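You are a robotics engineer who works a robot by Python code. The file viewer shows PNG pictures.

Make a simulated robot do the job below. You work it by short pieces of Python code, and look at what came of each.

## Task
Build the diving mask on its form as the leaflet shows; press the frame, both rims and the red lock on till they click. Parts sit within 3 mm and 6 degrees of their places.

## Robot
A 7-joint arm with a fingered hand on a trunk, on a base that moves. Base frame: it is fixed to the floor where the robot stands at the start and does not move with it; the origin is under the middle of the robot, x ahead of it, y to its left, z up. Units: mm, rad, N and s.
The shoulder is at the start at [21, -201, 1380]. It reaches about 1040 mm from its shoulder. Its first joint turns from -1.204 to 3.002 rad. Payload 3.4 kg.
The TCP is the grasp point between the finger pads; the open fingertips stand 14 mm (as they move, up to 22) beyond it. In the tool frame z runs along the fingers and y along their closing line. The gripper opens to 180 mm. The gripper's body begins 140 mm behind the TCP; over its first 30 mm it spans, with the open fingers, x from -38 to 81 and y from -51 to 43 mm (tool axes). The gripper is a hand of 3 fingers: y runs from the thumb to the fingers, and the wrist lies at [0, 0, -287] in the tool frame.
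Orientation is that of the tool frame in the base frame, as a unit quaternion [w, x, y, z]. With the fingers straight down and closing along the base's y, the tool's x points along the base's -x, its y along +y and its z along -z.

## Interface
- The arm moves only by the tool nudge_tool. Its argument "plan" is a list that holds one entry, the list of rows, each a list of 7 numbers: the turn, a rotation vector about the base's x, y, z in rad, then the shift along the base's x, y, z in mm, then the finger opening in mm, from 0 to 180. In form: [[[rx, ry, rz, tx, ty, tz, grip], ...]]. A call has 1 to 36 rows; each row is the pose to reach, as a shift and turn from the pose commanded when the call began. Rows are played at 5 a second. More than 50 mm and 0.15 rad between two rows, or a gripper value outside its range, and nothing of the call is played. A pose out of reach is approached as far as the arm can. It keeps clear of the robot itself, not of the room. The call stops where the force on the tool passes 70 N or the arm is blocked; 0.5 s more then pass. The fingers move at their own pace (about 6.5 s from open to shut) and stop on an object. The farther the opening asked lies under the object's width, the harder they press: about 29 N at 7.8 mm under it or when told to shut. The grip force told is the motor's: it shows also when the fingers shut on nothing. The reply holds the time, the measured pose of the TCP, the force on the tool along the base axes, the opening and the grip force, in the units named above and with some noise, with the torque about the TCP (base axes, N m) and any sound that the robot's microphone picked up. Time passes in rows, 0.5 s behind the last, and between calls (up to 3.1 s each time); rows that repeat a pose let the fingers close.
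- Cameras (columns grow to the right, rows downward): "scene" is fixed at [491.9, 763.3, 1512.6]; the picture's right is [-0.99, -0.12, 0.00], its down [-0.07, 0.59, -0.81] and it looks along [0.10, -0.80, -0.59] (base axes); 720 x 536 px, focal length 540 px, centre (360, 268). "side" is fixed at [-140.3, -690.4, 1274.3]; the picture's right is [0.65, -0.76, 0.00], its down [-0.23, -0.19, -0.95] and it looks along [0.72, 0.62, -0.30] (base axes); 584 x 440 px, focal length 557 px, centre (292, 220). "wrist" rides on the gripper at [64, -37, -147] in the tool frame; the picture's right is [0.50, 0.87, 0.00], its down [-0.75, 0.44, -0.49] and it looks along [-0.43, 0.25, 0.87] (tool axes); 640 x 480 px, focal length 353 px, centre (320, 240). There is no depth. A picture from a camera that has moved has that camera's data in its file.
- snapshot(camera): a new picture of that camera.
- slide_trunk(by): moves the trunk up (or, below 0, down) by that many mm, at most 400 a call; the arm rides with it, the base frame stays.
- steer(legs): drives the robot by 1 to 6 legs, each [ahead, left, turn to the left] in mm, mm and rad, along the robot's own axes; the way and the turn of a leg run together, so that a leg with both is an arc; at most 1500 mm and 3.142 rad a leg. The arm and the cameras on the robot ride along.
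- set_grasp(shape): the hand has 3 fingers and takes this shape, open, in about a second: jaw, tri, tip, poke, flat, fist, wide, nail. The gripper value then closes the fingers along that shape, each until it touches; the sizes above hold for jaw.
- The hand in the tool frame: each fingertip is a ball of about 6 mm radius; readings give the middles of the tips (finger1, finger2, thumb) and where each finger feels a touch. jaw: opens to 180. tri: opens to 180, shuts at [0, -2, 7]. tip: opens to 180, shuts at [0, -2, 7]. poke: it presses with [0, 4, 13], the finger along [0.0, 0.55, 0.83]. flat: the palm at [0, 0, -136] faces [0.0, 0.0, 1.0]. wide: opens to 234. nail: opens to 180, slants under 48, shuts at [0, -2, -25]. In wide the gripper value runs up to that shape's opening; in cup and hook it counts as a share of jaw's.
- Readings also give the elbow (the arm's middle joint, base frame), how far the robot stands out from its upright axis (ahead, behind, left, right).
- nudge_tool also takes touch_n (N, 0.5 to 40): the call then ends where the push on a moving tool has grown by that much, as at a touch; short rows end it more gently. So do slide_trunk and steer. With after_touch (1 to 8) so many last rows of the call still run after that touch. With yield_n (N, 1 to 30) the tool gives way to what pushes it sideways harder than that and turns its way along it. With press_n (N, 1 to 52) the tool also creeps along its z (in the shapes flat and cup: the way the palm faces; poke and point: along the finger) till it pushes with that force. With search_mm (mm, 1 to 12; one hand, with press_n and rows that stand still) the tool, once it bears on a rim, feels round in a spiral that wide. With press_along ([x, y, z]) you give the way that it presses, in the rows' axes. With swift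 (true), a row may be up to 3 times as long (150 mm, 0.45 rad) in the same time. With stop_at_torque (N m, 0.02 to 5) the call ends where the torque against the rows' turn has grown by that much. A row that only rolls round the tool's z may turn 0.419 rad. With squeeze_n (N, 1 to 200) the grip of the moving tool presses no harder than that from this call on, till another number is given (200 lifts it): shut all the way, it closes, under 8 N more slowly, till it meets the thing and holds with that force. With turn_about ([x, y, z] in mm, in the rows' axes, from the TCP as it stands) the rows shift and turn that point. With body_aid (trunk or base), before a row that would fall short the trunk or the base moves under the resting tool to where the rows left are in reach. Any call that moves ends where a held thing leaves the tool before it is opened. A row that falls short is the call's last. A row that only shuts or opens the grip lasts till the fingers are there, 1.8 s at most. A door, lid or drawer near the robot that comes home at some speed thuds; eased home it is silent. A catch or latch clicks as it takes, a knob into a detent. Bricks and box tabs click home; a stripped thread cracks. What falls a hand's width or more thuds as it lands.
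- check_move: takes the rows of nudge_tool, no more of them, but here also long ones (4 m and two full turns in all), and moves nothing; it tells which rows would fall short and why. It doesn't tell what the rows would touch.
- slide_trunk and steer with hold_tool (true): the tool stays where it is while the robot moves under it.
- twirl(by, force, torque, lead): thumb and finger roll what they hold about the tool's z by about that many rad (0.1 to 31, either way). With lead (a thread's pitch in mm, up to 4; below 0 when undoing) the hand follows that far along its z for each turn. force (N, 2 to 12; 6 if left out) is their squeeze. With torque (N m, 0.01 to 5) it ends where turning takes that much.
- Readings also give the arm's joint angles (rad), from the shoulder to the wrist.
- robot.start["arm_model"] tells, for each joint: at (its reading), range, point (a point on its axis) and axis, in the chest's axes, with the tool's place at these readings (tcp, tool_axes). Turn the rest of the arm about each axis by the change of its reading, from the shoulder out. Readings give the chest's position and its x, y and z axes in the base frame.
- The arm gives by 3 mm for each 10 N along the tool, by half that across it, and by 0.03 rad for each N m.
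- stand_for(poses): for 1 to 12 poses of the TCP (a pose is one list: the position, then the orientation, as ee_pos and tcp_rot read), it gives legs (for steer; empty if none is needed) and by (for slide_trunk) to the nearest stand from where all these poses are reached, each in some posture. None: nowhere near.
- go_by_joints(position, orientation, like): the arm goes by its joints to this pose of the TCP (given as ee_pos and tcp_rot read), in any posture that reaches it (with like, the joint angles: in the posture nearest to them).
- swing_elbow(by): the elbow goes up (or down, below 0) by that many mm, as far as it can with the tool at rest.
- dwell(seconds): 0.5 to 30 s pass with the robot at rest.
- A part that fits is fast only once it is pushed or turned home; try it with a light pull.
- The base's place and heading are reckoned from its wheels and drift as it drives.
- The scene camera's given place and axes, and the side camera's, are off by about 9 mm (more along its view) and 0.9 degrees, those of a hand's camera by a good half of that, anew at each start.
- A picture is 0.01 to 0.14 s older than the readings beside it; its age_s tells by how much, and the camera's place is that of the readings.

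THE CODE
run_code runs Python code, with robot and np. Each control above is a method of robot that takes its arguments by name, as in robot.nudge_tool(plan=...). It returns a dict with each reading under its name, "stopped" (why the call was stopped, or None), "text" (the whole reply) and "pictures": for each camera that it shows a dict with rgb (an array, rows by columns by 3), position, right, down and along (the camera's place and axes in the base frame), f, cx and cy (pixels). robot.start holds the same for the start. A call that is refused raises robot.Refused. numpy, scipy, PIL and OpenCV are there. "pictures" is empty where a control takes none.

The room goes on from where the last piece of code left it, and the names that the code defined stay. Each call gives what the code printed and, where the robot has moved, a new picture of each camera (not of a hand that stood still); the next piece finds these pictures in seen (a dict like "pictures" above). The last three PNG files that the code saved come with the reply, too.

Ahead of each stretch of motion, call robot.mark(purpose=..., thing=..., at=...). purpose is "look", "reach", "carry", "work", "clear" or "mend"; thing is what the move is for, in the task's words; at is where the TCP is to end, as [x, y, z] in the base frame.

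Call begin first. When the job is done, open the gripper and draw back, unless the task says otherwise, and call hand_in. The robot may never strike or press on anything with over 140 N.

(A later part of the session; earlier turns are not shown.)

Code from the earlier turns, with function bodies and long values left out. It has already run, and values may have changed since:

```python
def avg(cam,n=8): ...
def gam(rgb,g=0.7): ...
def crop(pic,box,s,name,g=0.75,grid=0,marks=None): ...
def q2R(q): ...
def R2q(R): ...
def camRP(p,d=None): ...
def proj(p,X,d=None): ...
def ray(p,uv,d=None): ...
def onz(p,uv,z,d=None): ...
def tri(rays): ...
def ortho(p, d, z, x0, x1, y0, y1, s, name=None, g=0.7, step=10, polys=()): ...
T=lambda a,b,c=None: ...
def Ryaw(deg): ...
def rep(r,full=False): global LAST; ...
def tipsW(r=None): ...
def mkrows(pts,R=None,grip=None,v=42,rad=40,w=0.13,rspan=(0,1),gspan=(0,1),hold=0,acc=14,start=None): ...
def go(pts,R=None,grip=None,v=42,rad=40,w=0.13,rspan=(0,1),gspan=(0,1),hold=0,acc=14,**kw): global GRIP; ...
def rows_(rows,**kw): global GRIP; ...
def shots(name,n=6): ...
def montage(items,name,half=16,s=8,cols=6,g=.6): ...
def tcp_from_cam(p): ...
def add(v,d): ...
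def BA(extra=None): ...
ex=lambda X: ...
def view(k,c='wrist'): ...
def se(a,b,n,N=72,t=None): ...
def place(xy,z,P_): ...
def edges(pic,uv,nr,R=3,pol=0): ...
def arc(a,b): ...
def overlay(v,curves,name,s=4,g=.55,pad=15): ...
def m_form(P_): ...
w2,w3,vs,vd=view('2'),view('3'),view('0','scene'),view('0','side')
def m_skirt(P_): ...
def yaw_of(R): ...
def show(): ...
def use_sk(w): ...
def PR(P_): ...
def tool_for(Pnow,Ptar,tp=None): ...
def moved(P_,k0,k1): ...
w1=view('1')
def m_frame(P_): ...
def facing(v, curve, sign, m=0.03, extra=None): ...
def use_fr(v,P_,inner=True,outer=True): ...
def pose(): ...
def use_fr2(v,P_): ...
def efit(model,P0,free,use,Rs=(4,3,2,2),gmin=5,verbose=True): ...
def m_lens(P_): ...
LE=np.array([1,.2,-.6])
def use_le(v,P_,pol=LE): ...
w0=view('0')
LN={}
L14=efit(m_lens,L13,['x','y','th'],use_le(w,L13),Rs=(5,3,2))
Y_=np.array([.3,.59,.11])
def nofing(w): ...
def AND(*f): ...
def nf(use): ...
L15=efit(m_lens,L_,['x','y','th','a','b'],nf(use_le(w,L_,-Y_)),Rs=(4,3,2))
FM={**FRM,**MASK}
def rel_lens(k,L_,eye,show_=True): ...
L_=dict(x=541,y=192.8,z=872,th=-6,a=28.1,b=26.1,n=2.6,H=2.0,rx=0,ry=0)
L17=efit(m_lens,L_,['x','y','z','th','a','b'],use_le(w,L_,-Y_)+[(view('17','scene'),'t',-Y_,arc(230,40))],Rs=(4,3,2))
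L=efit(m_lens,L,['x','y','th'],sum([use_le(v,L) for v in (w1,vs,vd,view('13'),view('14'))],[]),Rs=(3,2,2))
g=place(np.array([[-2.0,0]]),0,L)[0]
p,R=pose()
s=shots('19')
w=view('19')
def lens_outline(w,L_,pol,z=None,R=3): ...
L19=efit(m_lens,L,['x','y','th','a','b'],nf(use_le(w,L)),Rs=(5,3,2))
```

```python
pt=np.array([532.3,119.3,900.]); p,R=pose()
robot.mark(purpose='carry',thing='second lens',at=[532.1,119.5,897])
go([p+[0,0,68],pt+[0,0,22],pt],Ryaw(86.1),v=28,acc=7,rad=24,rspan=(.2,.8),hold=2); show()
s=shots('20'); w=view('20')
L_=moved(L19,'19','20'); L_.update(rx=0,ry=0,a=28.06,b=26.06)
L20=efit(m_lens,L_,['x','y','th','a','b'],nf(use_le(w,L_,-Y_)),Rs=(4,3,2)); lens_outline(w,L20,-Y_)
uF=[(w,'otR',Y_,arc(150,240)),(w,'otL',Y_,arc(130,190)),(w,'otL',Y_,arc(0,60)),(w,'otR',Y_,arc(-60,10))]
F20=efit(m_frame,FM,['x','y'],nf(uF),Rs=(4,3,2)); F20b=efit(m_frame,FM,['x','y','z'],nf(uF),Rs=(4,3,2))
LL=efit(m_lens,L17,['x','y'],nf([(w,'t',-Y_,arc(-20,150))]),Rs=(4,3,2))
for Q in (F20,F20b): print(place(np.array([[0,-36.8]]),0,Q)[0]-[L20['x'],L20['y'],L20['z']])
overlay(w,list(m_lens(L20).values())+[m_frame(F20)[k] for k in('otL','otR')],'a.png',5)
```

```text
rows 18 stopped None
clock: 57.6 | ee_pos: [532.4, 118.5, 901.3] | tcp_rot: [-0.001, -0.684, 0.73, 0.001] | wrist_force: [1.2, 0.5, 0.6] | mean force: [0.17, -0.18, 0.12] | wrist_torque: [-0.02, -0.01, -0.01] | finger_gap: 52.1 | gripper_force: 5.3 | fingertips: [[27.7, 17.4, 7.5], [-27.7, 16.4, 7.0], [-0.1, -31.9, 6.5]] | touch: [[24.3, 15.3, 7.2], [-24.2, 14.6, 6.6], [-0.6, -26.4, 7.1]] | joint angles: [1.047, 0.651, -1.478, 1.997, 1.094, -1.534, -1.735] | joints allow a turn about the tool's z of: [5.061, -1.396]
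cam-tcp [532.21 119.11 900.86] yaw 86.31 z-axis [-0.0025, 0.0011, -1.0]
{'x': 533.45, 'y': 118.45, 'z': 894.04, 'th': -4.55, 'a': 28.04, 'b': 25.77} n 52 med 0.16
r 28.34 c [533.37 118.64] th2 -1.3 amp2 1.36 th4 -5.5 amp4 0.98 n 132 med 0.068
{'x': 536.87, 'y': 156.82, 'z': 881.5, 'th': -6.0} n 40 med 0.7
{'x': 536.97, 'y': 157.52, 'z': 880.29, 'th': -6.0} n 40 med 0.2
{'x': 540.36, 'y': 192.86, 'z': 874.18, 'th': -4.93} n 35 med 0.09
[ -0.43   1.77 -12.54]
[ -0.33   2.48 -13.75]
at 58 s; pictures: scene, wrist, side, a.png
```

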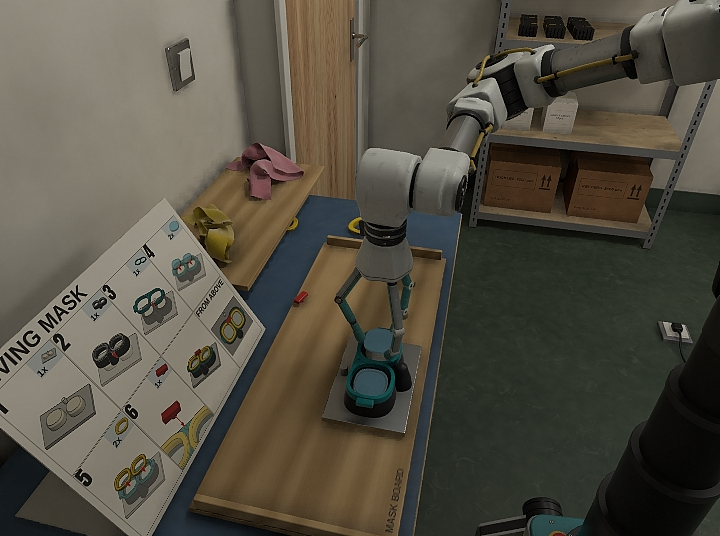

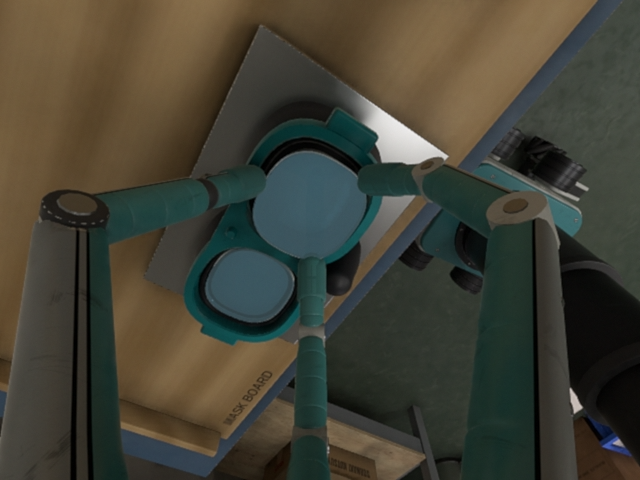

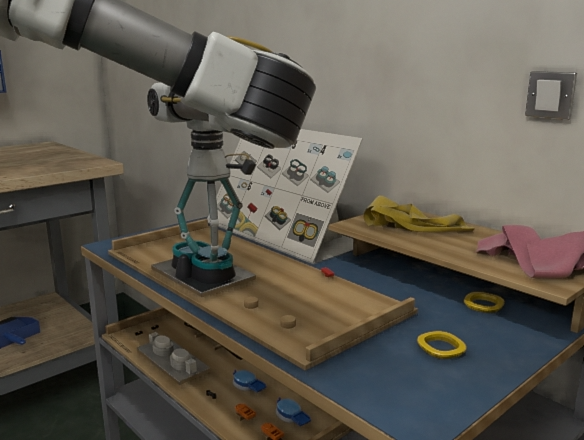

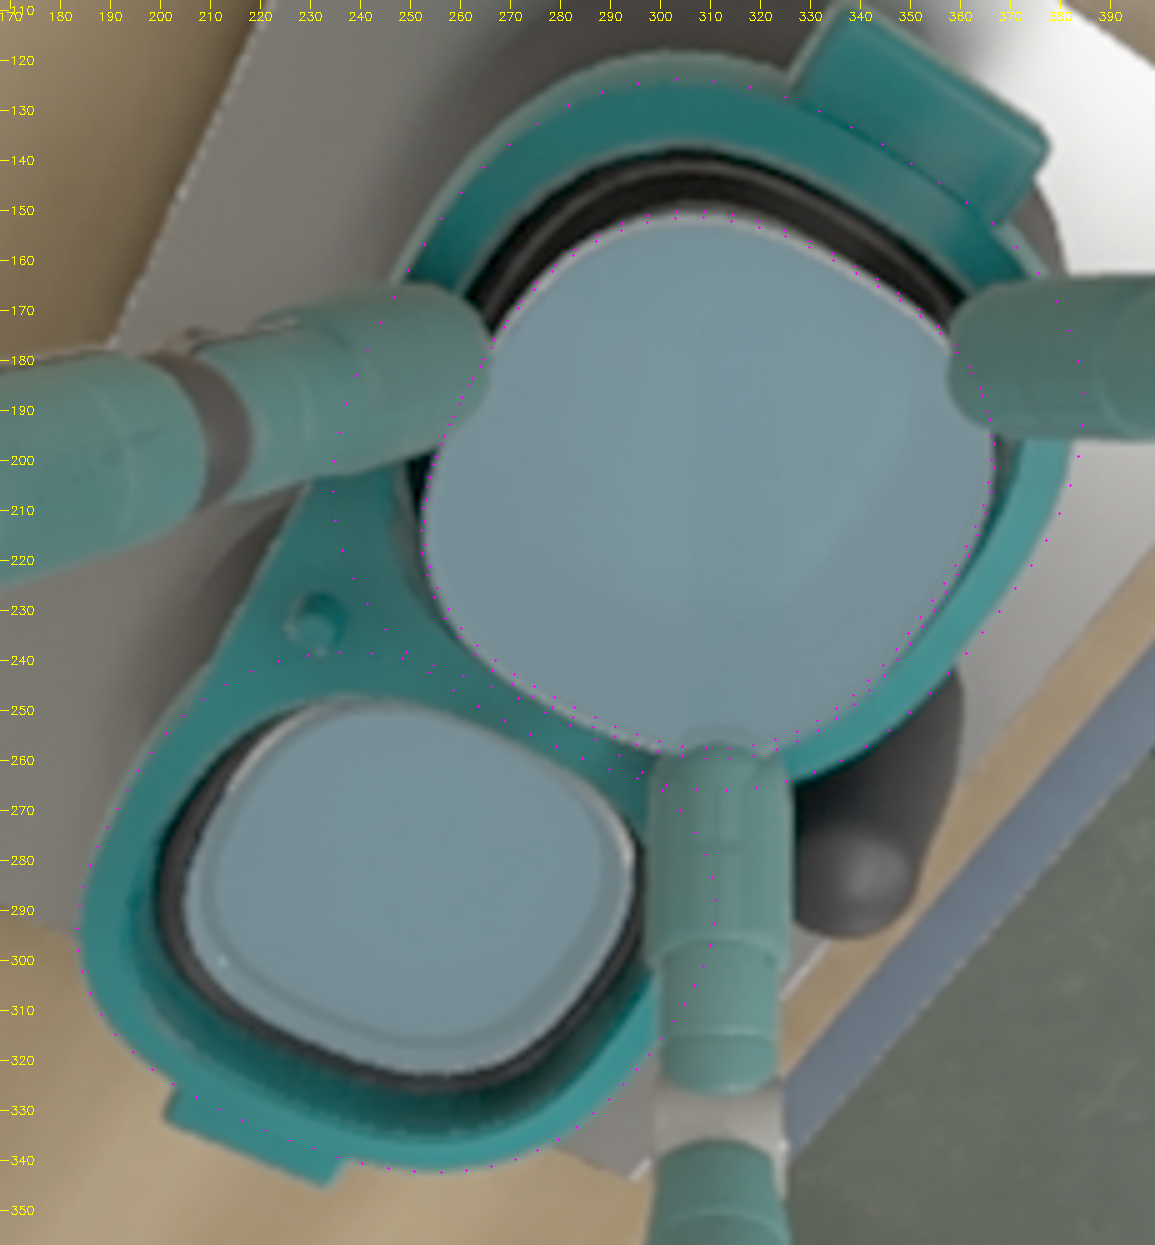

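```python
r=rows_([[0,0,-.004,-0.2,0.6,-2,44],[0,0,-.007,-0.3,0.9,-3.6,44],[0,0,-.007,-0.3,0.9,-3.6,44]],squeeze_n=3); show()
s=shots('21'); w=view('21')
L_=moved(L20,'20','21'); L21=efit(m_lens,L_,['x','y'],nf(use_le(w,L_,-Y_)),Rs=(4,3,2))
LL=efit(m_lens,L17,['x','y'],nf([(w,'t',-Y_,arc(-20,150))]),Rs=(4,3,2))
e=np.array([LL['x']-7.69-L21['x'],LL['y']-73.2-L21['y']]); print(e)
if np.linalg.norm(e)<0.9:
    r=rows_([[0,0,0,0,0,0,68]]); s=shots('22'); w=view('22')
    L_=dict(L17,x=533.3,y=119.5)
    L22=efit(m_lens,L_,['x','y','z','th','a','b'],use_le(w,L_,-Y_)+[(view('22','scene'),'t',-Y_,arc(230,40))],Rs=(4,3,2)); lens_outline(w,L22,-Y_)
crop(s['wrist'],(170,100,410,360),5,'a.png',g=.55,grid=10)
```

```text
stopped None
clock: 58.8 | ee_pos: [531.4, 119.8, 897.4] | tcp_rot: [-0.001, -0.68, 0.733, 0.001] | wrist_force: [0.0, -0.6, 2.6] | wrist_torque: [-0.02, -0.07, 0.02] | finger_gap: 52.2 | gripper_force: 3.2 | fingertips: [[27.7, 17.4, 7.5], [-27.7, 16.4, 7.0], [-0.1, -31.9, 6.5]] | touch: [[25.1, 15.0, 8.1], [-24.1, 13.9, 7.2], [-0.1, -29.7, 9.7]] | joint angles: [1.04, 0.646, -1.482, 1.99, 1.087, -1.531, -1.726] | joints allow a turn about the tool's z of: [5.061, -1.396]
cam-tcp [531.86 120.32 897.53] yaw 85.68 z-axis [-0.0021, 0.0009, -1.0]
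{'x': 533.8, 'y': 119.69, 'z': 891.28, 'th': -5.23} n 51 med 0.26
{'x': 541.41, 'y': 193.12, 'z': 874.18, 'th': -4.93} n 35 med 0.09
[-0.08  0.24]
stopped None
clock: 60.3 | ee_pos: [531.7, 120.0, 896.3] | tcp_rot: [-0.001, -0.68, 0.733, 0.002] | wrist_force: [0.5, 0.1, -0.5] | mean force: [0.37, 0.16, 1.48] | wrist_torque: [-0.01, -0.02, 0.0] | finger_gap: 68.9 | gripper_force: 0.0 | fingertips: [[36.0, 21.4, 7.5], [-35.2, 20.3, 7.5], [0.6, -40.2, 6.6]] | joint angles: [1.04, 0.646, -1.482, 1.99, 1.087, -1.529, -1.726] | joints allow a turn about the tool's z of: [5.061, -1.396]
{'x': 531.35, 'y': 119.63, 'z': 873.13, 'th': -8.8, 'a': 28.71, 'b': 29.24} n 91 med 0.46
r 30.18 c [531.65 120.03] th2 36.7 amp2 0.58 th4 -6.8 amp4 1.32 n 171 med 0.093
at 60 s; pictures: scene, wrist, side, a.png
```

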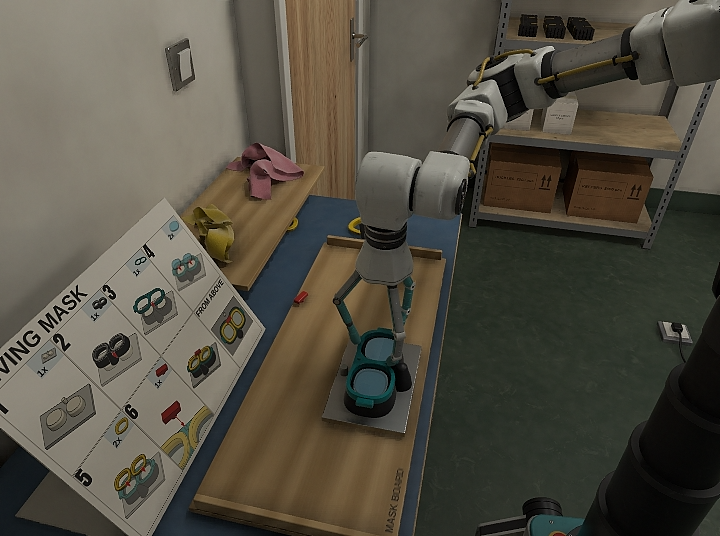

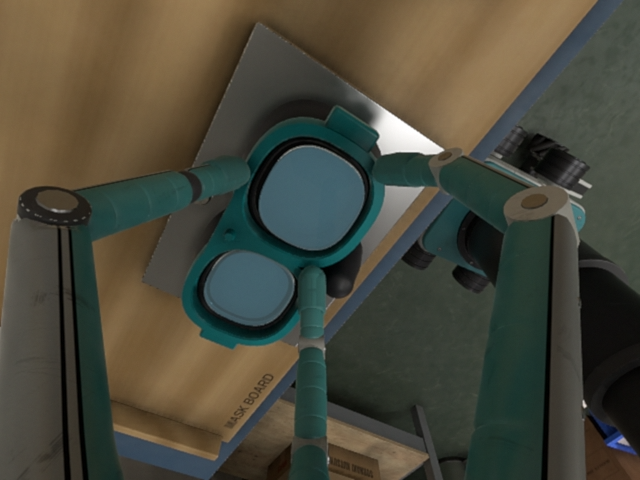

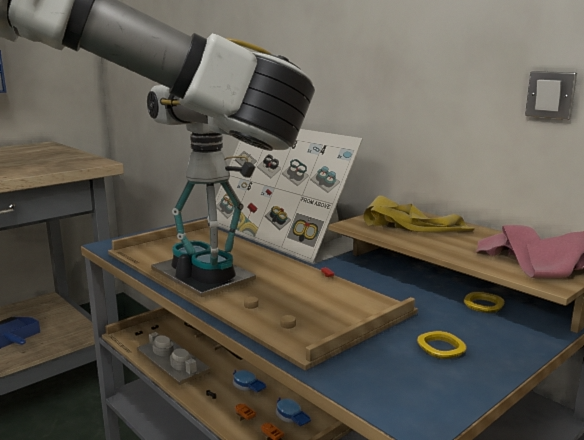

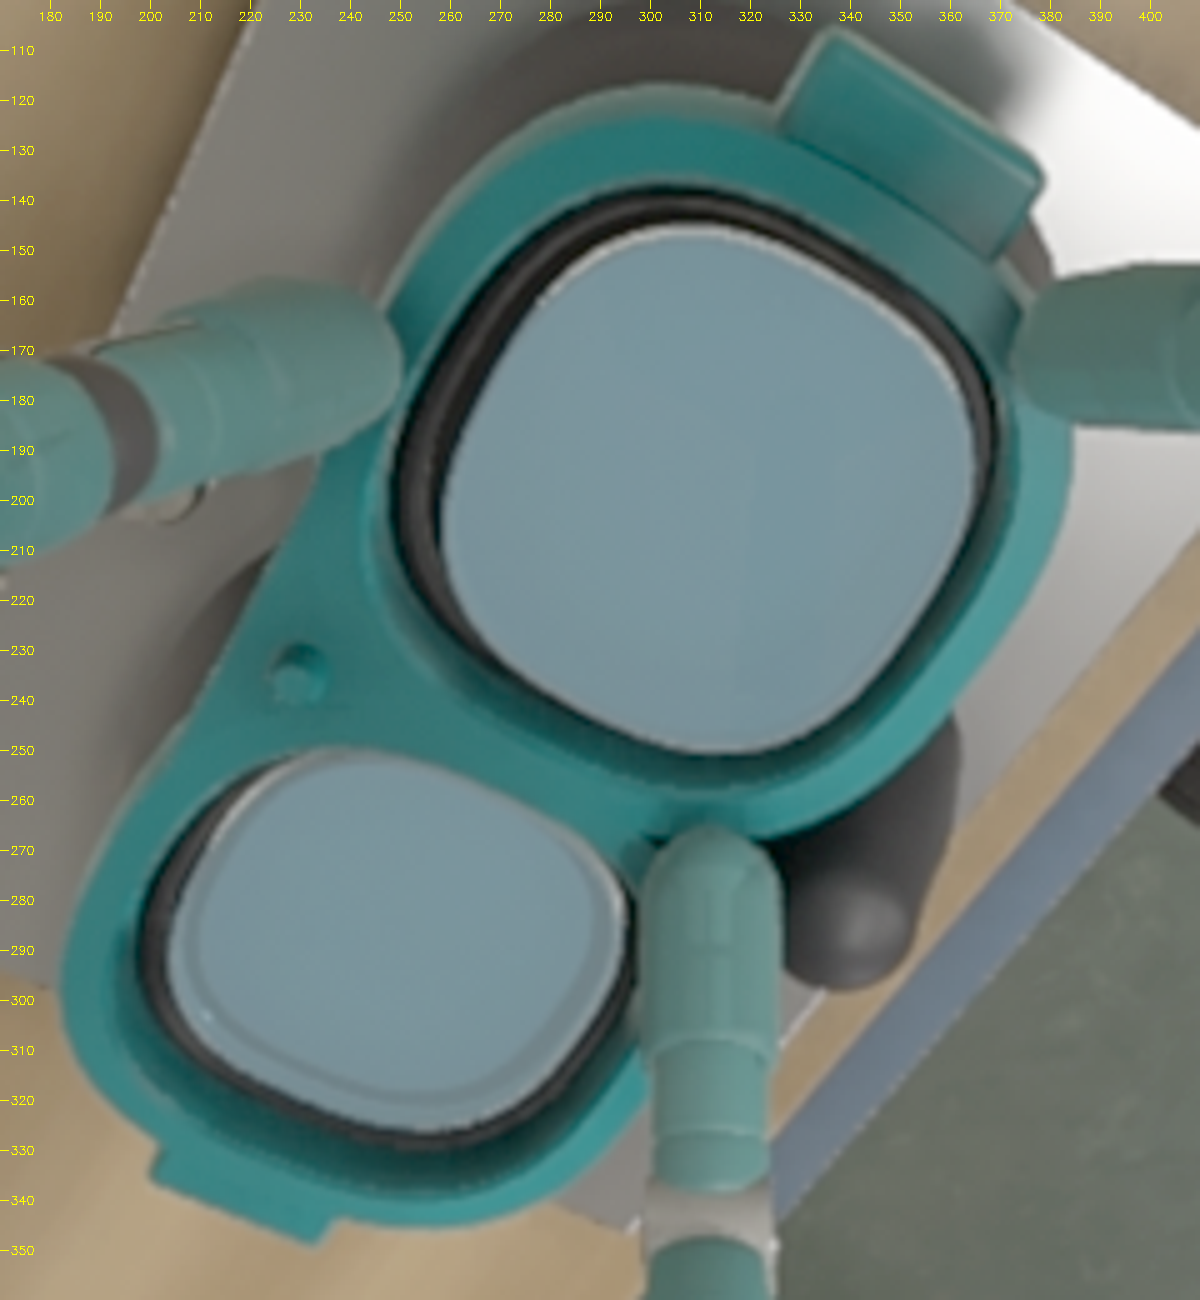

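```python
L_=dict(L17,x=531.5,y=120.5,z=875,th=-6)
u=use_le(w,L_,-Y_)+[(view('22','scene'),'t',-Y_,arc(230,40))]
L22=efit(m_lens,L_,['x','y','z','th'],u,Rs=(2.5,2,2)); lens_outline(w,L22,-Y_,R=2)
L22b=efit(m_lens,L22,['x','y','z','th','rx','ry'],u,Rs=(2,2))
LL=efit(m_lens,L17,['x','y','z'],nf([(w,'t',-Y_,arc(-20,150))])+[(view('22','scene'),'t',-Y_,arc(200,40))],Rs=(3,2))
print(np.array([LL['x']-7.69-L22['x'],LL['y']-73.2-L22['y']]))
crop(s['scene'],(330,320,420,425),11,'b.png',g=.5,grid=10)
crop(s['side'],(160,225,250,295),12,'c.png',g=.5,grid=10)
ortho(w[0],w[1],873,490,585,75,235,8,'a.png',g=.45)
```

```text
{'x': 530.25, 'y': 118.98, 'z': 875.31, 'th': -1.8} n 106 med 0.52
r 28.73 c [530.07 119.1 ] th2 7.0 amp2 1.32 th4 -4.8 amp4 1.04 n 164 med 0.082
{'x': 530.51, 'y': 118.93, 'z': 874.89, 'th': -3.54, 'rx': 1.66, 'ry': 4.25} n 107 med 0.12
{'x': 541.74, 'y': 191.75, 'z': 873.26, 'th': -4.93} n 58 med 0.15
[ 3.8  -0.43]
at 60 s; pictures: b.png, c.png, a.png
```

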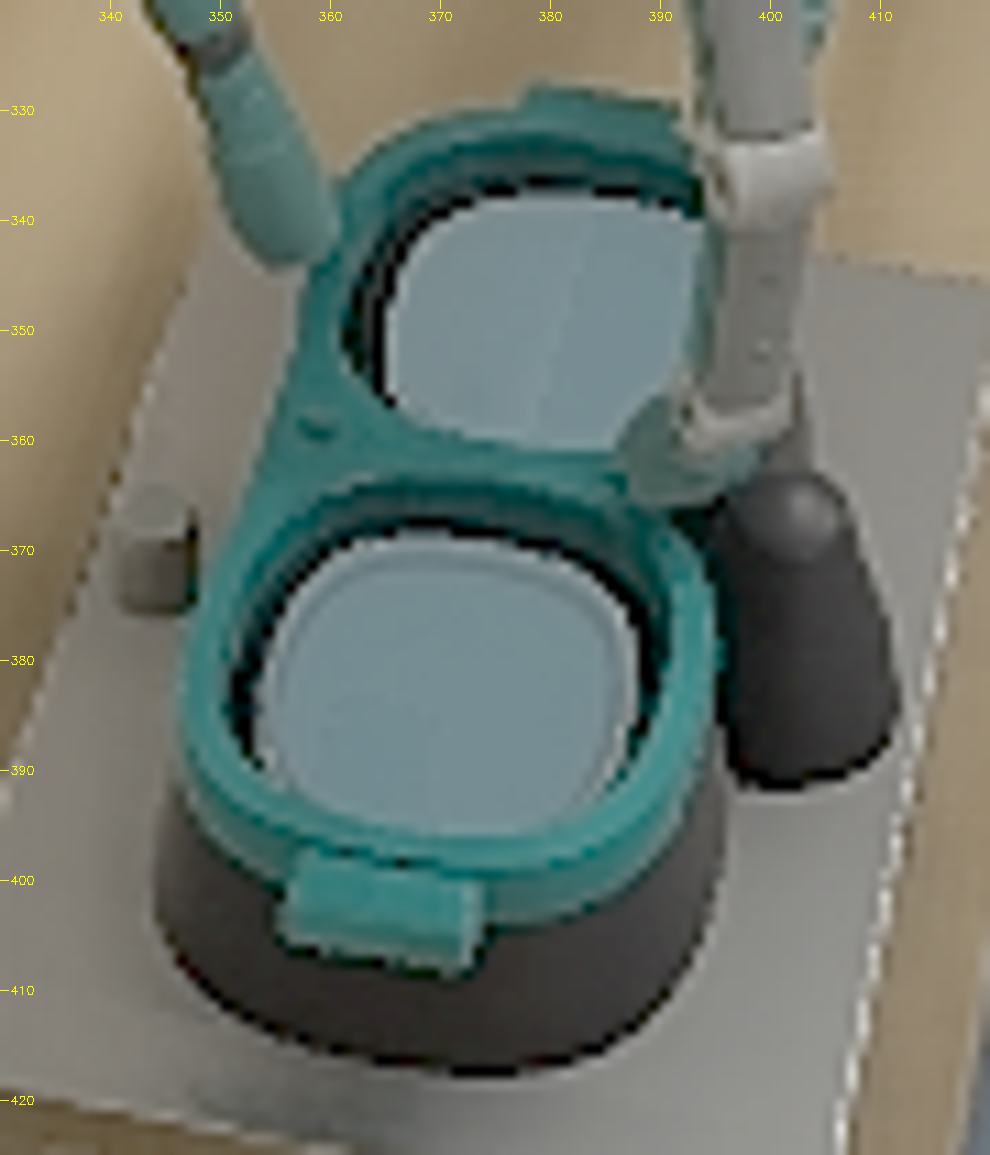

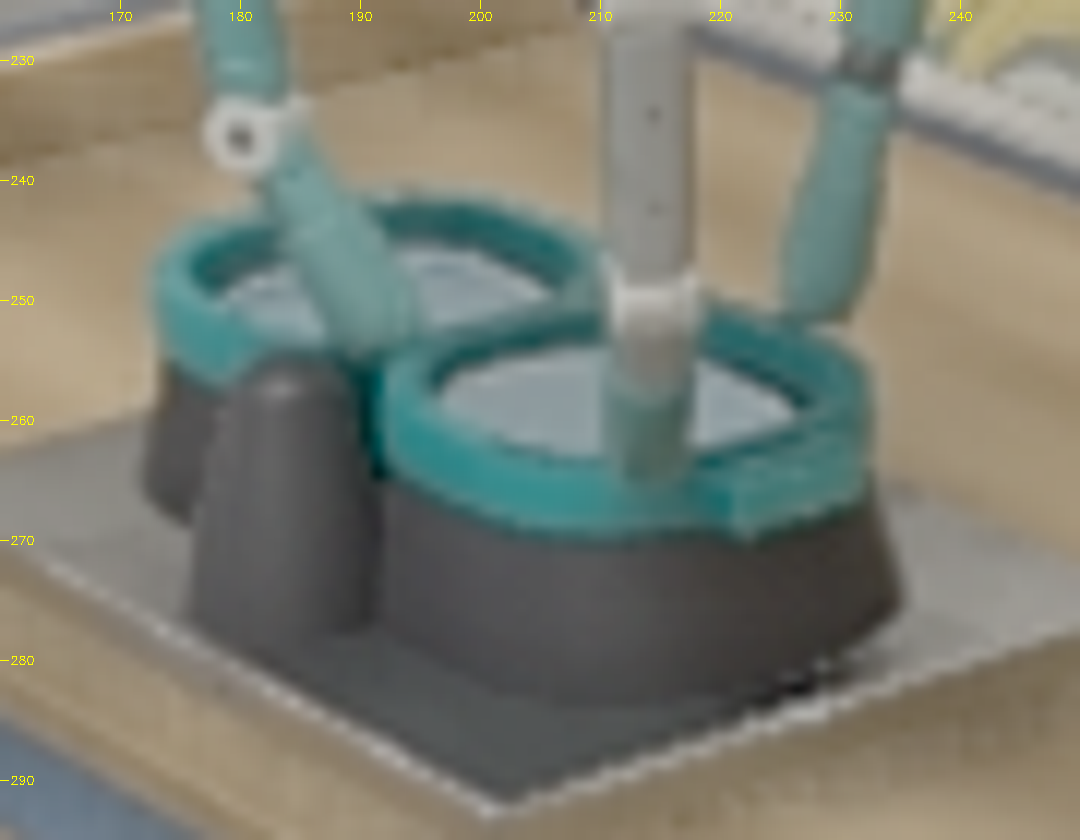

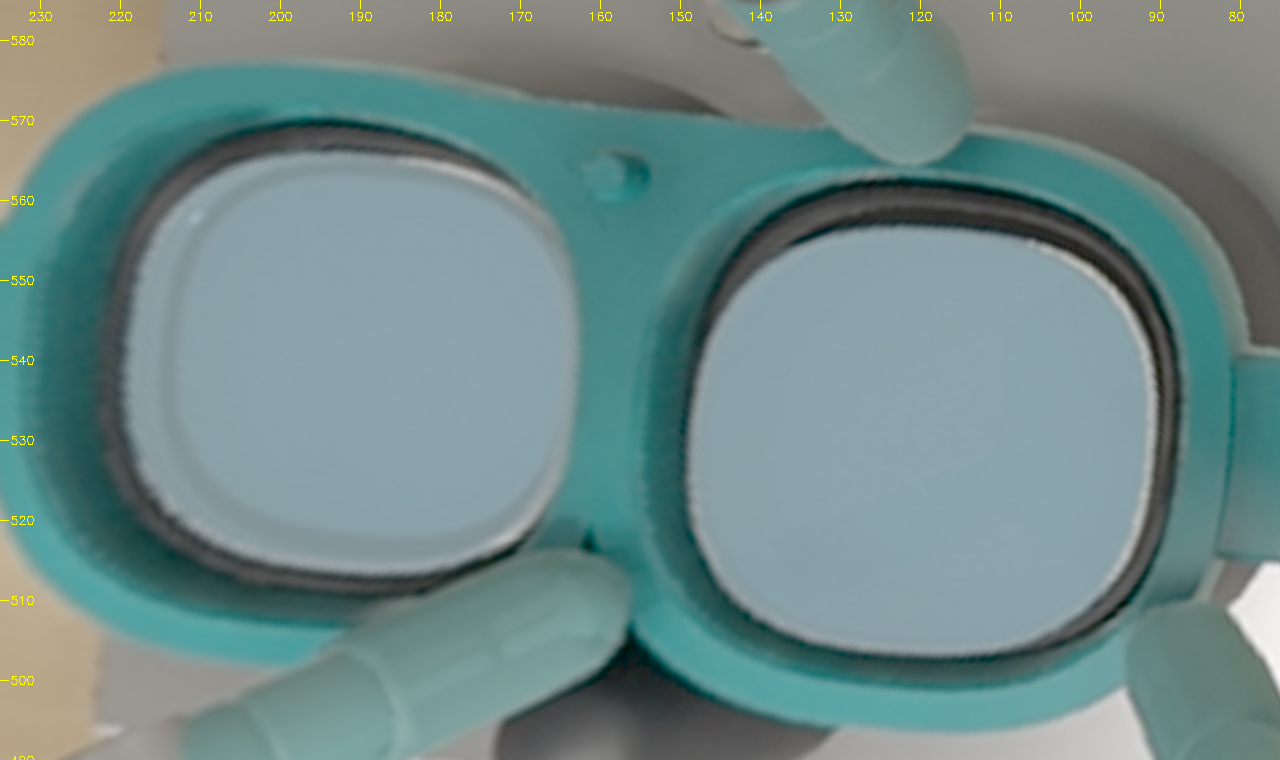

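```python
robot.mark(purpose='mend',thing='second lens',at=[529,119.6,889])
r=rows_([[0,0,0,0,0,3,60],[0,0,0,-3,0.2,4,45],[0,0,0,-7,0.5,4,30],[0,0,0,-7,0.5,4,14]])
r=rows_([[0,0,0,0,0,-d,14] for d in (3,5.5,7.5,9,10,11,12,13,14,15)],touch_n=1.5); show()
s=shots('23'); crop(s['wrist'],(170,100,410,360),4,'a.png',g=.55,grid=10)
```

```text
stopped None
clock: 62.9 | ee_pos: [524.7, 119.0, 900.9] | tcp_rot: [-0.001, -0.68, 0.733, 0.001] | wrist_force: [0.2, -0.2, -0.1] | wrist_torque: [0.02, 0.03, 0.03] | finger_gap: 13.0 | gripper_force: 0.0 | fingertips: [[10.6, 5.8, 7.0], [-11.4, 5.6, 6.6], [0.3, -13.5, 7.6]] | joint angles: [1.054, 0.654, -1.496, 2.018, 1.094, -1.531, -1.703] | joints allow a turn about the tool's z of: [5.061, -1.396]
stopped stopped in row 5: the force on the tool changed by as much as was asked; the commanded pose now lies on the row's line, as far along as the tool got
clock: 64.4 | ee_pos: [525.6, 119.3, 892.7] | tcp_rot: [-0.001, -0.68, 0.733, 0.002] | wrist_force: [0.3, 0.5, 0.7] | wrist_torque: [-0.01, 0.02, -0.02] | finger_gap: 13.2 | gripper_force: 0.0 | fingertips: [[11.0, 6.2, 7.7], [-11.2, 6.4, 7.9], [0.3, -13.5, 7.6]] | touch: [-, [-8.9, 9.8, 14.1], -] | joint angles: [1.044, 0.653, -1.501, 2.004, 1.084, -1.518, -1.71] | joints allow a turn about the tool's z of: [5.061, -1.396] | stopped in row 5: the force on the tool changed by as much as was asked; the commanded pose now lies on the row's line, as far along as the tool got
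cam-tcp [525.53 120.22 893.  ] yaw 85.79 z-axis [-0.0035, 0.0017, -1.0]
at 64 s; pictures: scene, wrist, side, a.png
```

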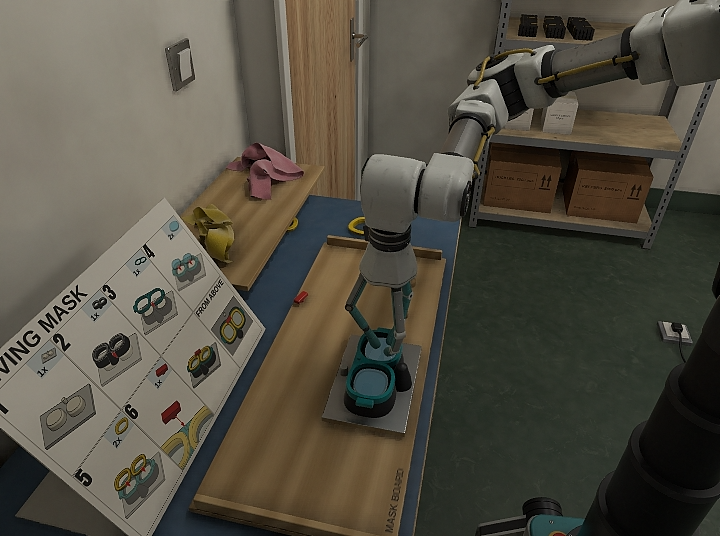

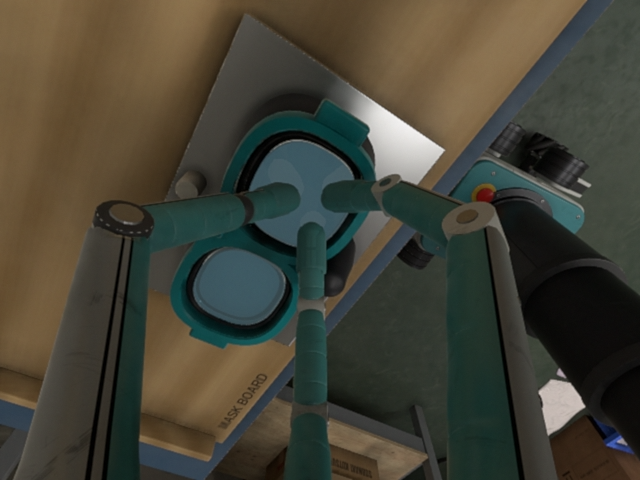

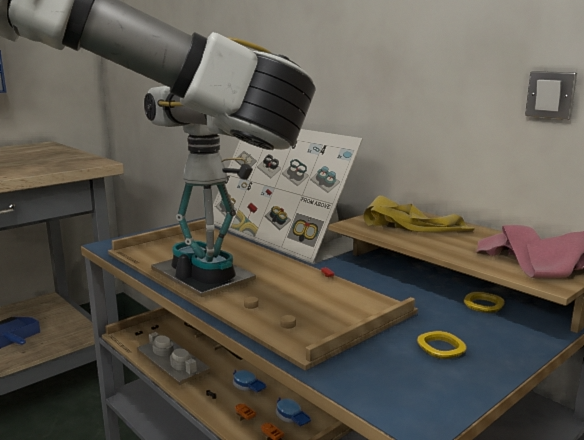

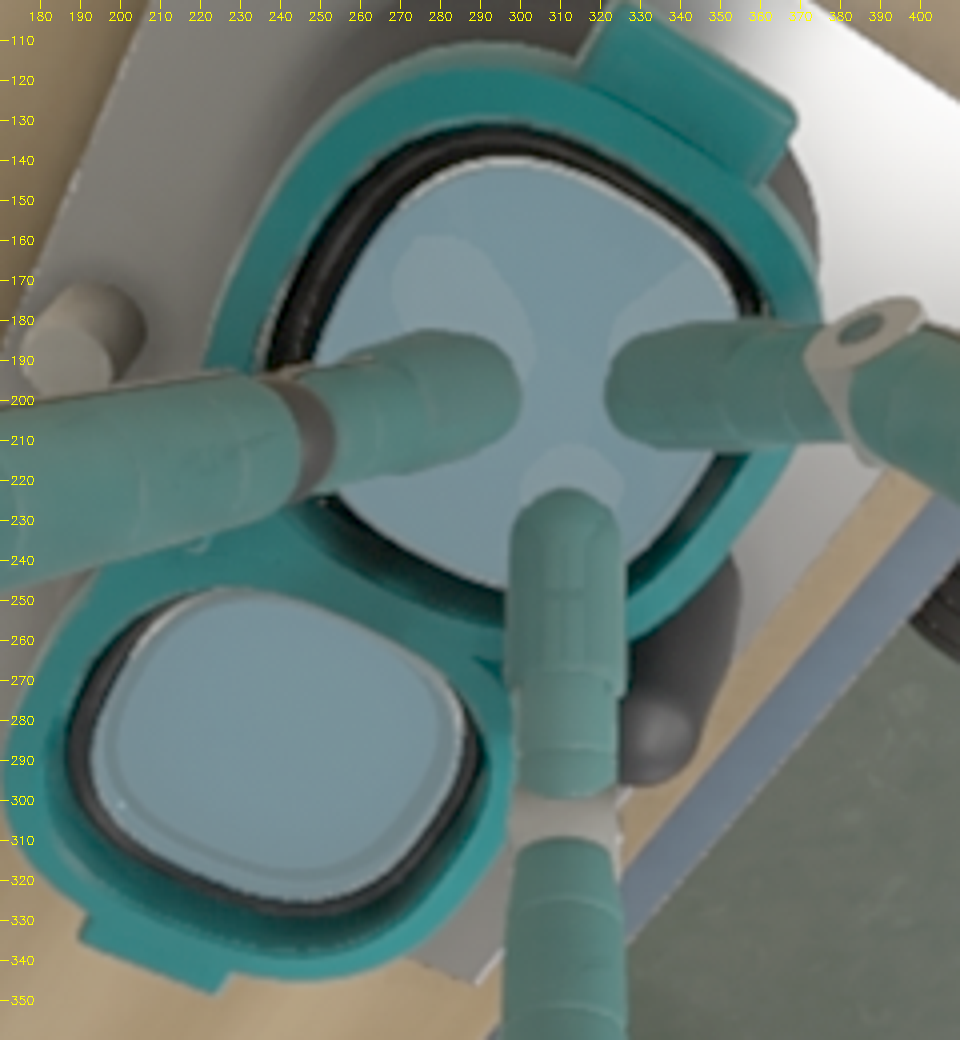

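```python
r=rows_([[0,0,0,d,-0.15*d,0,14] for d in (0,0.7,1.5,2.3,3.1,3.9,4.6,4.6,4.6)],press_n=2.5); show()
s=shots('24'); crop(s['wrist'],(170,100,410,360),4,'a.png',g=.55,grid=10); crop(s['scene'],(330,320,420,425),10,'b.png',g=.5,grid=10)
```

```text
stopped None
clock: 66.7 | ee_pos: [529.8, 118.7, 890.8] | tcp_rot: [0.0, -0.68, 0.733, 0.001] | wrist_force: [0.3, 0.5, 2.5] | mean force: [-0.43, -0.06, 1.9] | wrist_torque: [-0.04, 0.03, 0.02] | finger_gap: 14.4 | gripper_force: 0.1 | fingertips: [[10.9, 6.2, 7.0], [-12.4, 6.4, 6.7], [0.3, -13.5, 7.6]] | touch: [[11.2, 5.7, 14.5], -, [-0.3, -14.0, 14.1]] | joint angles: [1.044, 0.648, -1.503, 1.984, 1.082, -1.511, -1.721] | joints allow a turn about the tool's z of: [5.061, -1.396]
cam-tcp [530.32 119.33 889.94] yaw 85.72 z-axis [-0.0014, 0.0017, -1.0]
at 67 s; pictures: scene, wrist, side, a.png, b.png
```

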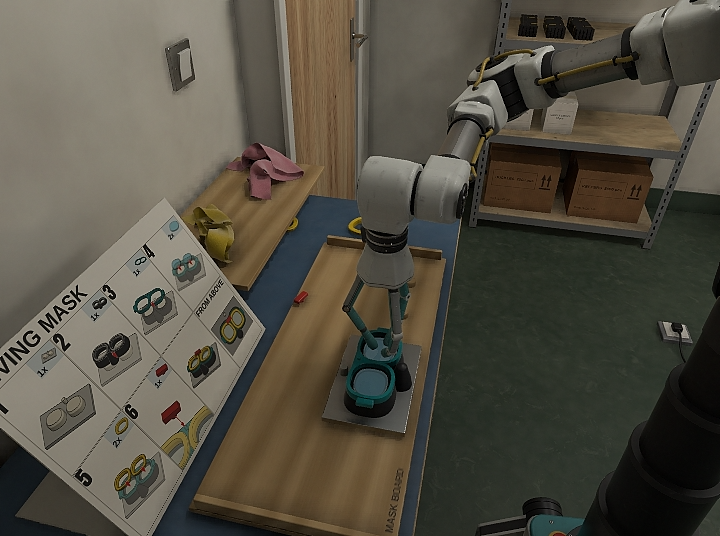

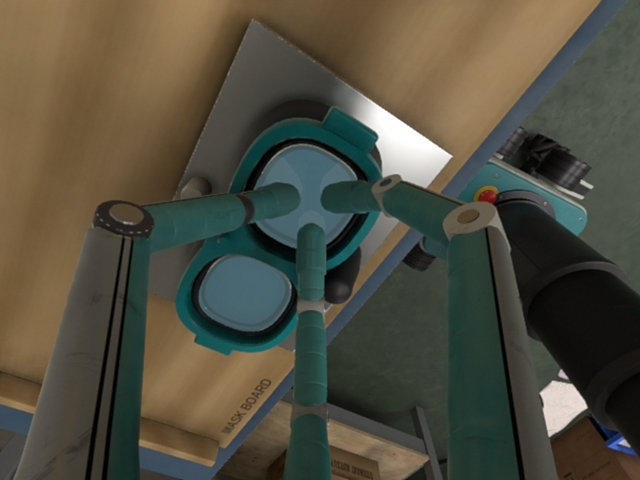

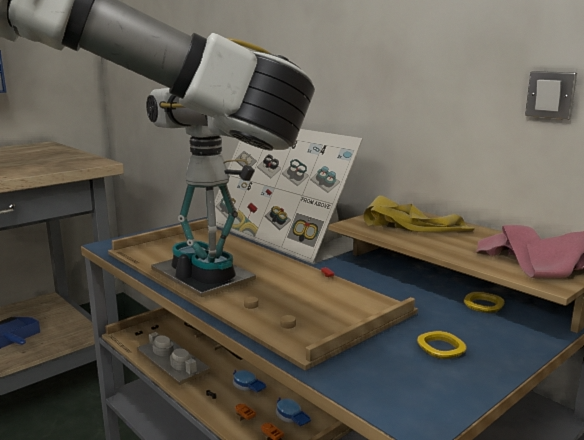

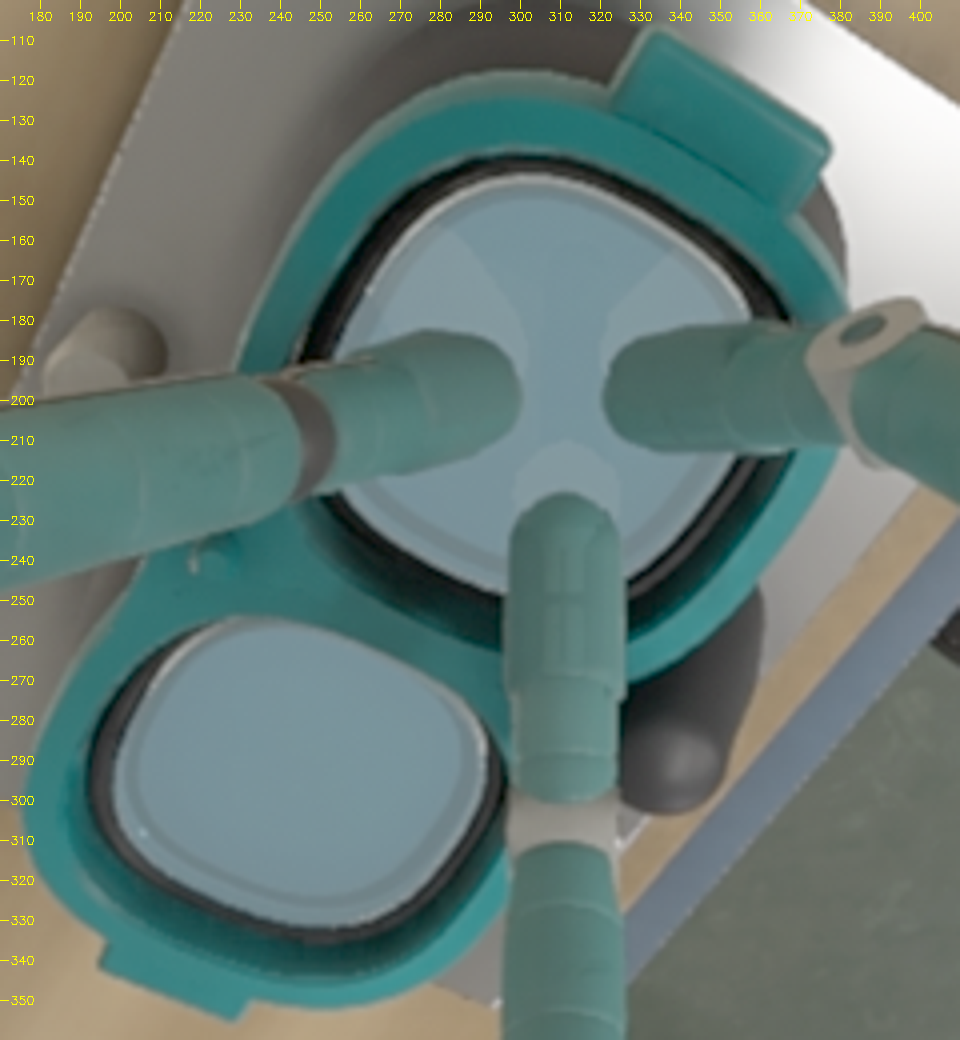

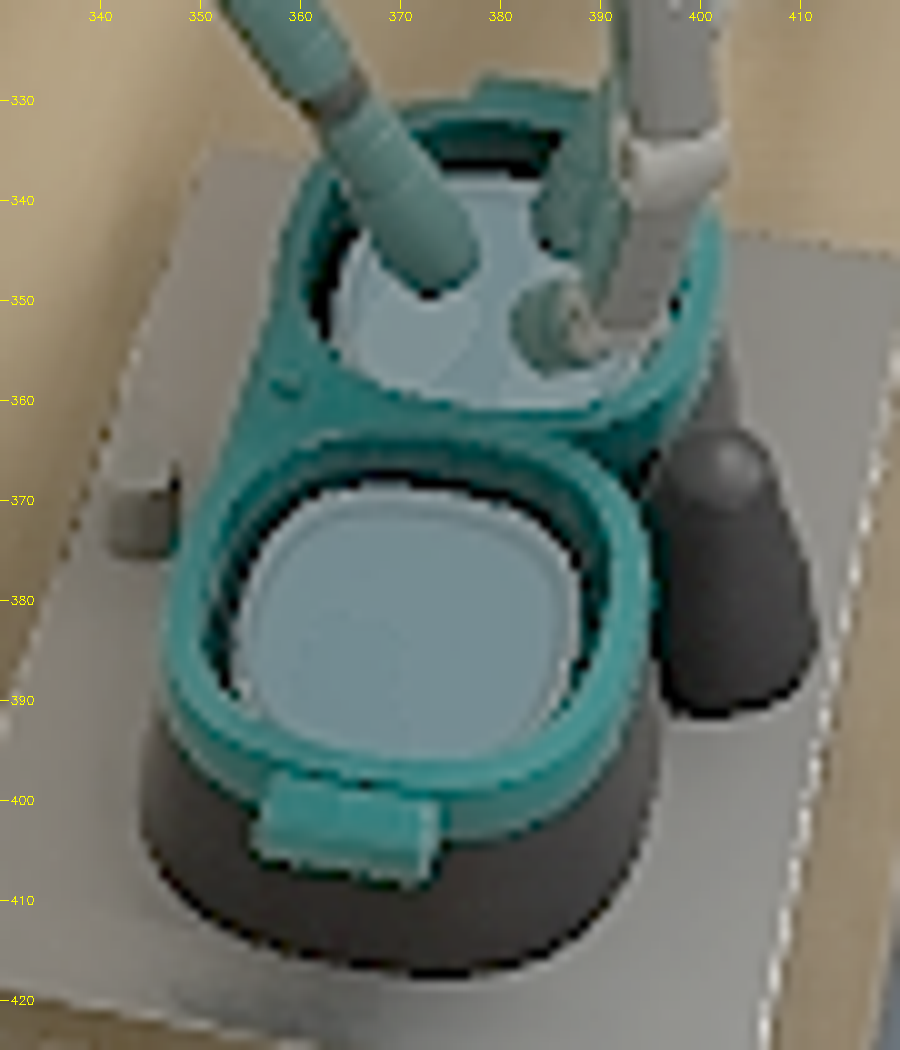

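```python
w=view('24')
L24=efit(m_lens,dict(L17,x=533.3,y=119.5),['x','y','z','th','rx','ry'],nf(use_le(w,dict(L17,x=533.3,y=119.5),-Y_))+[(view('24','scene'),'t',-Y_,arc(-20,40)),(view('24','scene'),'t',-Y_,arc(250,290))],Rs=(3,2,2))
LL=efit(m_lens,L17,['x','y','z'],nf([(w,'t',-Y_,arc(-20,150))])+[(view('22','scene'),'t',-Y_,arc(200,40))],Rs=(3,2))
def m_rim(P_):
    return {'ot':place(se(P_['a'],P_['b'],P_['n']),-1,P_),'ob':place(se(P_['a'],P_['b'],P_['n']),-P_['T'],P_),
            'it':place(se(P_['a']-P_['w'],P_['b']-P_['w'],P_['n']),-0.5,P_),'ib':place(se(P_['a']-P_['w'],P_['b']-P_['w'],P_['n']),-P_['H'],P_)}
def use_rim(v,P_,pol=Y_,ex=None):
    M=m_rim(P_); return [(v,'ot',-pol,facing(v,M['ot'],-1,0,ex)),(v,'ob',-pol,facing(v,M['ob'],1,0,ex)),(v,'it',pol,facing(v,M['it'],1,0,ex)),(v,'ib',pol,facing(v,M['ib'],-1,0,ex))]
YE=np.array([.6,.4,-1])
for th in (-25,65):
    RA=dict(x=612,y=-339,z=829,th=th,a=36.5,b=34.5,n=2.6,T=4,H=10,w=11)
    RA_=efit(m_rim,RA,['x','y','z','th','a','b','w','H','T'],sum([use_rim(v,RA,YE) for v in (w0,w1,vs,vd)],[]),Rs=(3,2,2))
    if RA_['a']>RA_['b']: RIMA=RA_
RB=dict(RIMA,x=803,y=-326,th=0,a=35.5,b=35.5)
RIMB=efit(m_rim,RB,['x','y','th','a','b'],use_rim(vd,RB,YE)+use_rim(w1,RB,YE,arc(95,250))+use_rim(vs,RB,YE,arc(140,220)),Rs=(3,2,2))
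overlay(vd,list(m_rim(RIMA).values())+list(m_rim(RIMB).values()),'a.png',9); overlay(w1,list(m_rim(RIMA).values())+list(m_rim(RIMB).values()),'b.png',7)
```

```text
{'x': 534.6, 'y': 119.27, 'z': 873.56, 'th': -6.47, 'rx': -0.33, 'ry': -0.0} n 65 med 0.09
{'x': 541.75, 'y': 191.68, 'z': 873.18, 'th': -4.93} n 76 med 0.1
{'x': 613.14, 'y': -338.08, 'z': 829.23, 'th': -26.08, 'a': 35.76, 'b': 33.61, 'w': 10.83, 'H': 9.51, 'T': 5.67} n 570 med 0.24
{'x': 613.17, 'y': -338.07, 'z': 829.22, 'th': 64.05, 'a': 33.61, 'b': 35.75, 'w': 10.8, 'H': 9.53, 'T': 5.69} n 565 med 0.23
{'x': 808.74, 'y': -324.34, 'z': 829.23, 'th': 11.58, 'a': 33.57, 'b': 35.42} n 222 med 0.37
at 67 s; pictures: a.png, b.png
```

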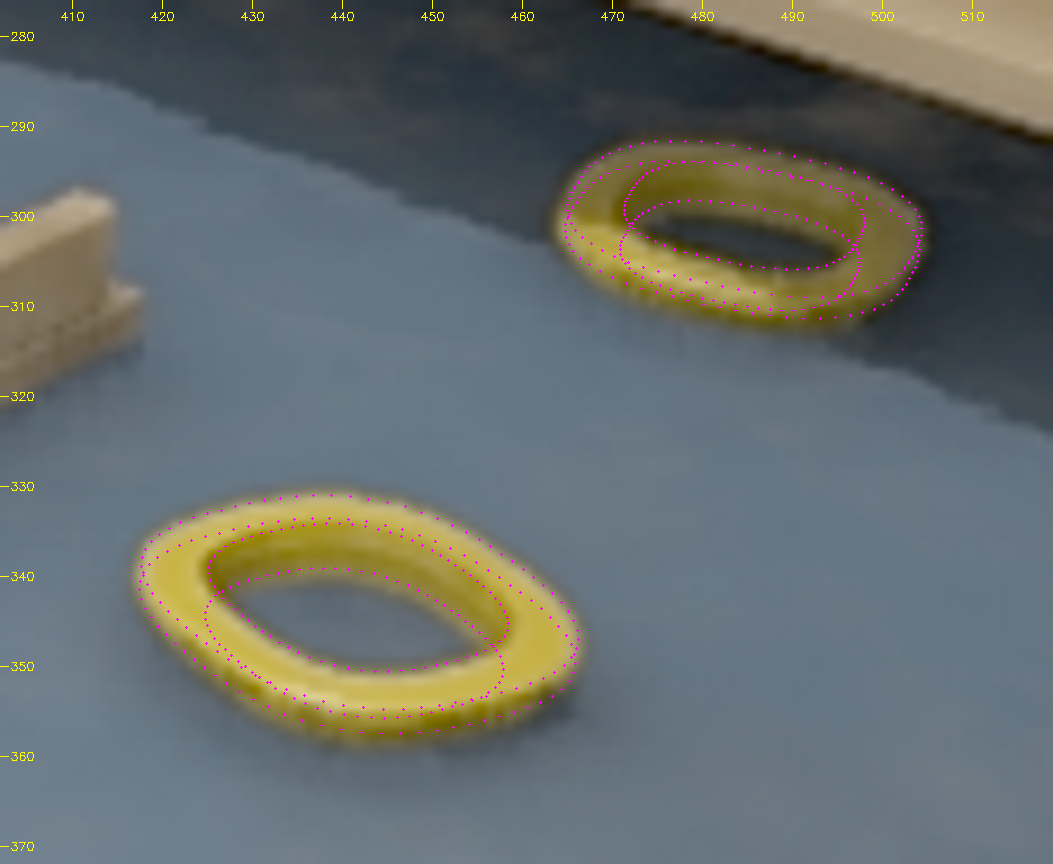

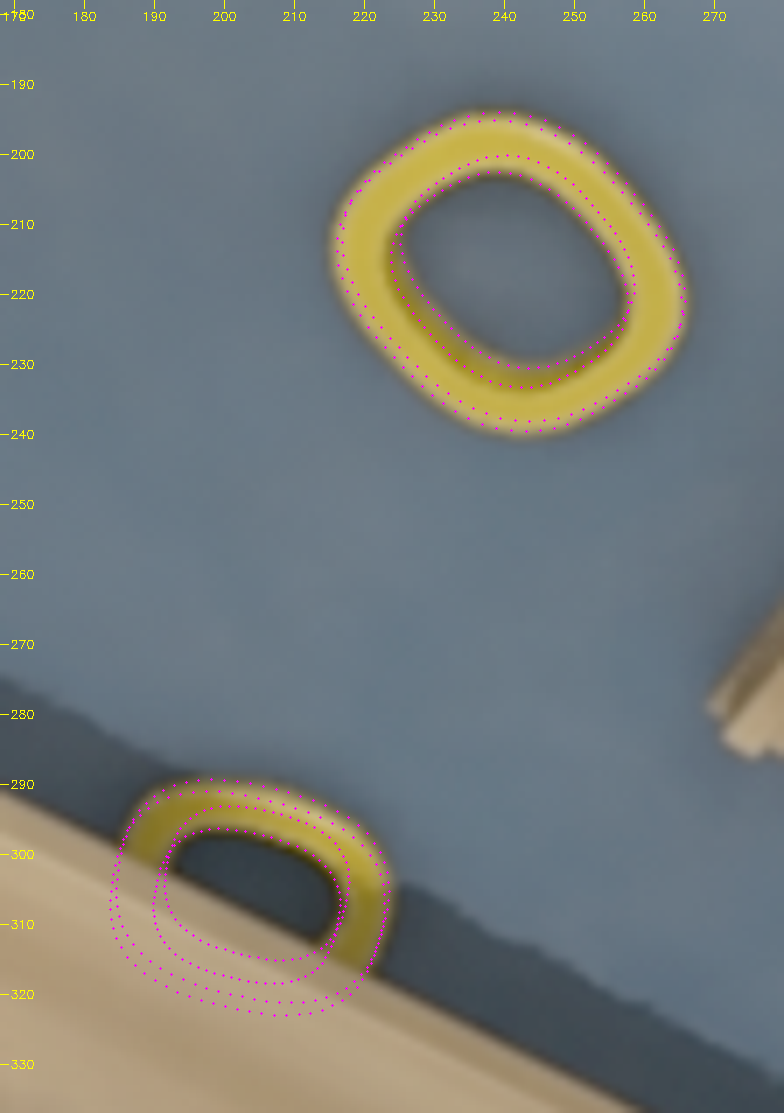

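```python
p,R=pose(); g=np.array([RIMA['x'],RIMA['y'],835.])
robot.mark(purpose='reach',thing='first rim',at=g.tolist())
go([p+[0,0,42],g+[0,0,92],g+[0,0,32]],Ryaw(RIMA['th']+60),grip=88,v=38,acc=8,rad=24,rspan=(.1,.9),gspan=(.06,.8),hold=2); show()
s=shots('25'); w=view('25')
RA25=efit(m_rim,RIMA,['x','y','th','a','b','w'],nf(use_rim(w,RIMA,Y_)),Rs=(5,3,2))
RA25b=efit(m_rim,RA25,['x','y','z','th','a','b','w','H','T','n'],nf(use_rim(w,RIMA,Y_))+sum([use_rim(v,RIMA,YE) for v in (vs,vd)],[]),Rs=(3,2))
overlay(w,m_rim(RA25b),'a.png',7)
```

```text
rows 22 stopped None
clock: 71.2 | ee_pos: [613.1, -339.0, 864.1] | tcp_rot: [-0.003, -0.295, 0.956, 0.0] | wrist_force: [0.0, 0.0, -0.3] | mean force: [0.27, 0.43, 0.28] | wrist_torque: [0.0, 0.0, -0.01] | finger_gap: 87.4 | gripper_force: 0.1 | fingertips: [[43.3, 24.8, 7.1], [-44.3, 24.5, 7.6], [-0.1, -49.7, 7.2]] | joint angles: [1.007, 1.051, -1.316, 1.283, 1.365, -1.269, -1.936] | joints allow a turn about the tool's z of: [5.061, -1.047]
cam-tcp [ 613.89 -338.02  864.07] yaw 34.29 z-axis [-0.0049, -0.0026, -1.0]
{'x': 613.27, 'y': -338.7, 'z': 829.23, 'th': -25.36, 'a': 35.39, 'b': 33.91, 'w': 9.43} n 125 med 0.2
{'x': 613.1, 'y': -338.85, 'z': 829.73, 'th': -25.47, 'a': 35.27, 'b': 33.78, 'w': 9.48, 'H': 11.52, 'T': 6.65, 'n': 2.58} n 390 med 0.24
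at 71 s; pictures: scene, wrist, side, a.png
```

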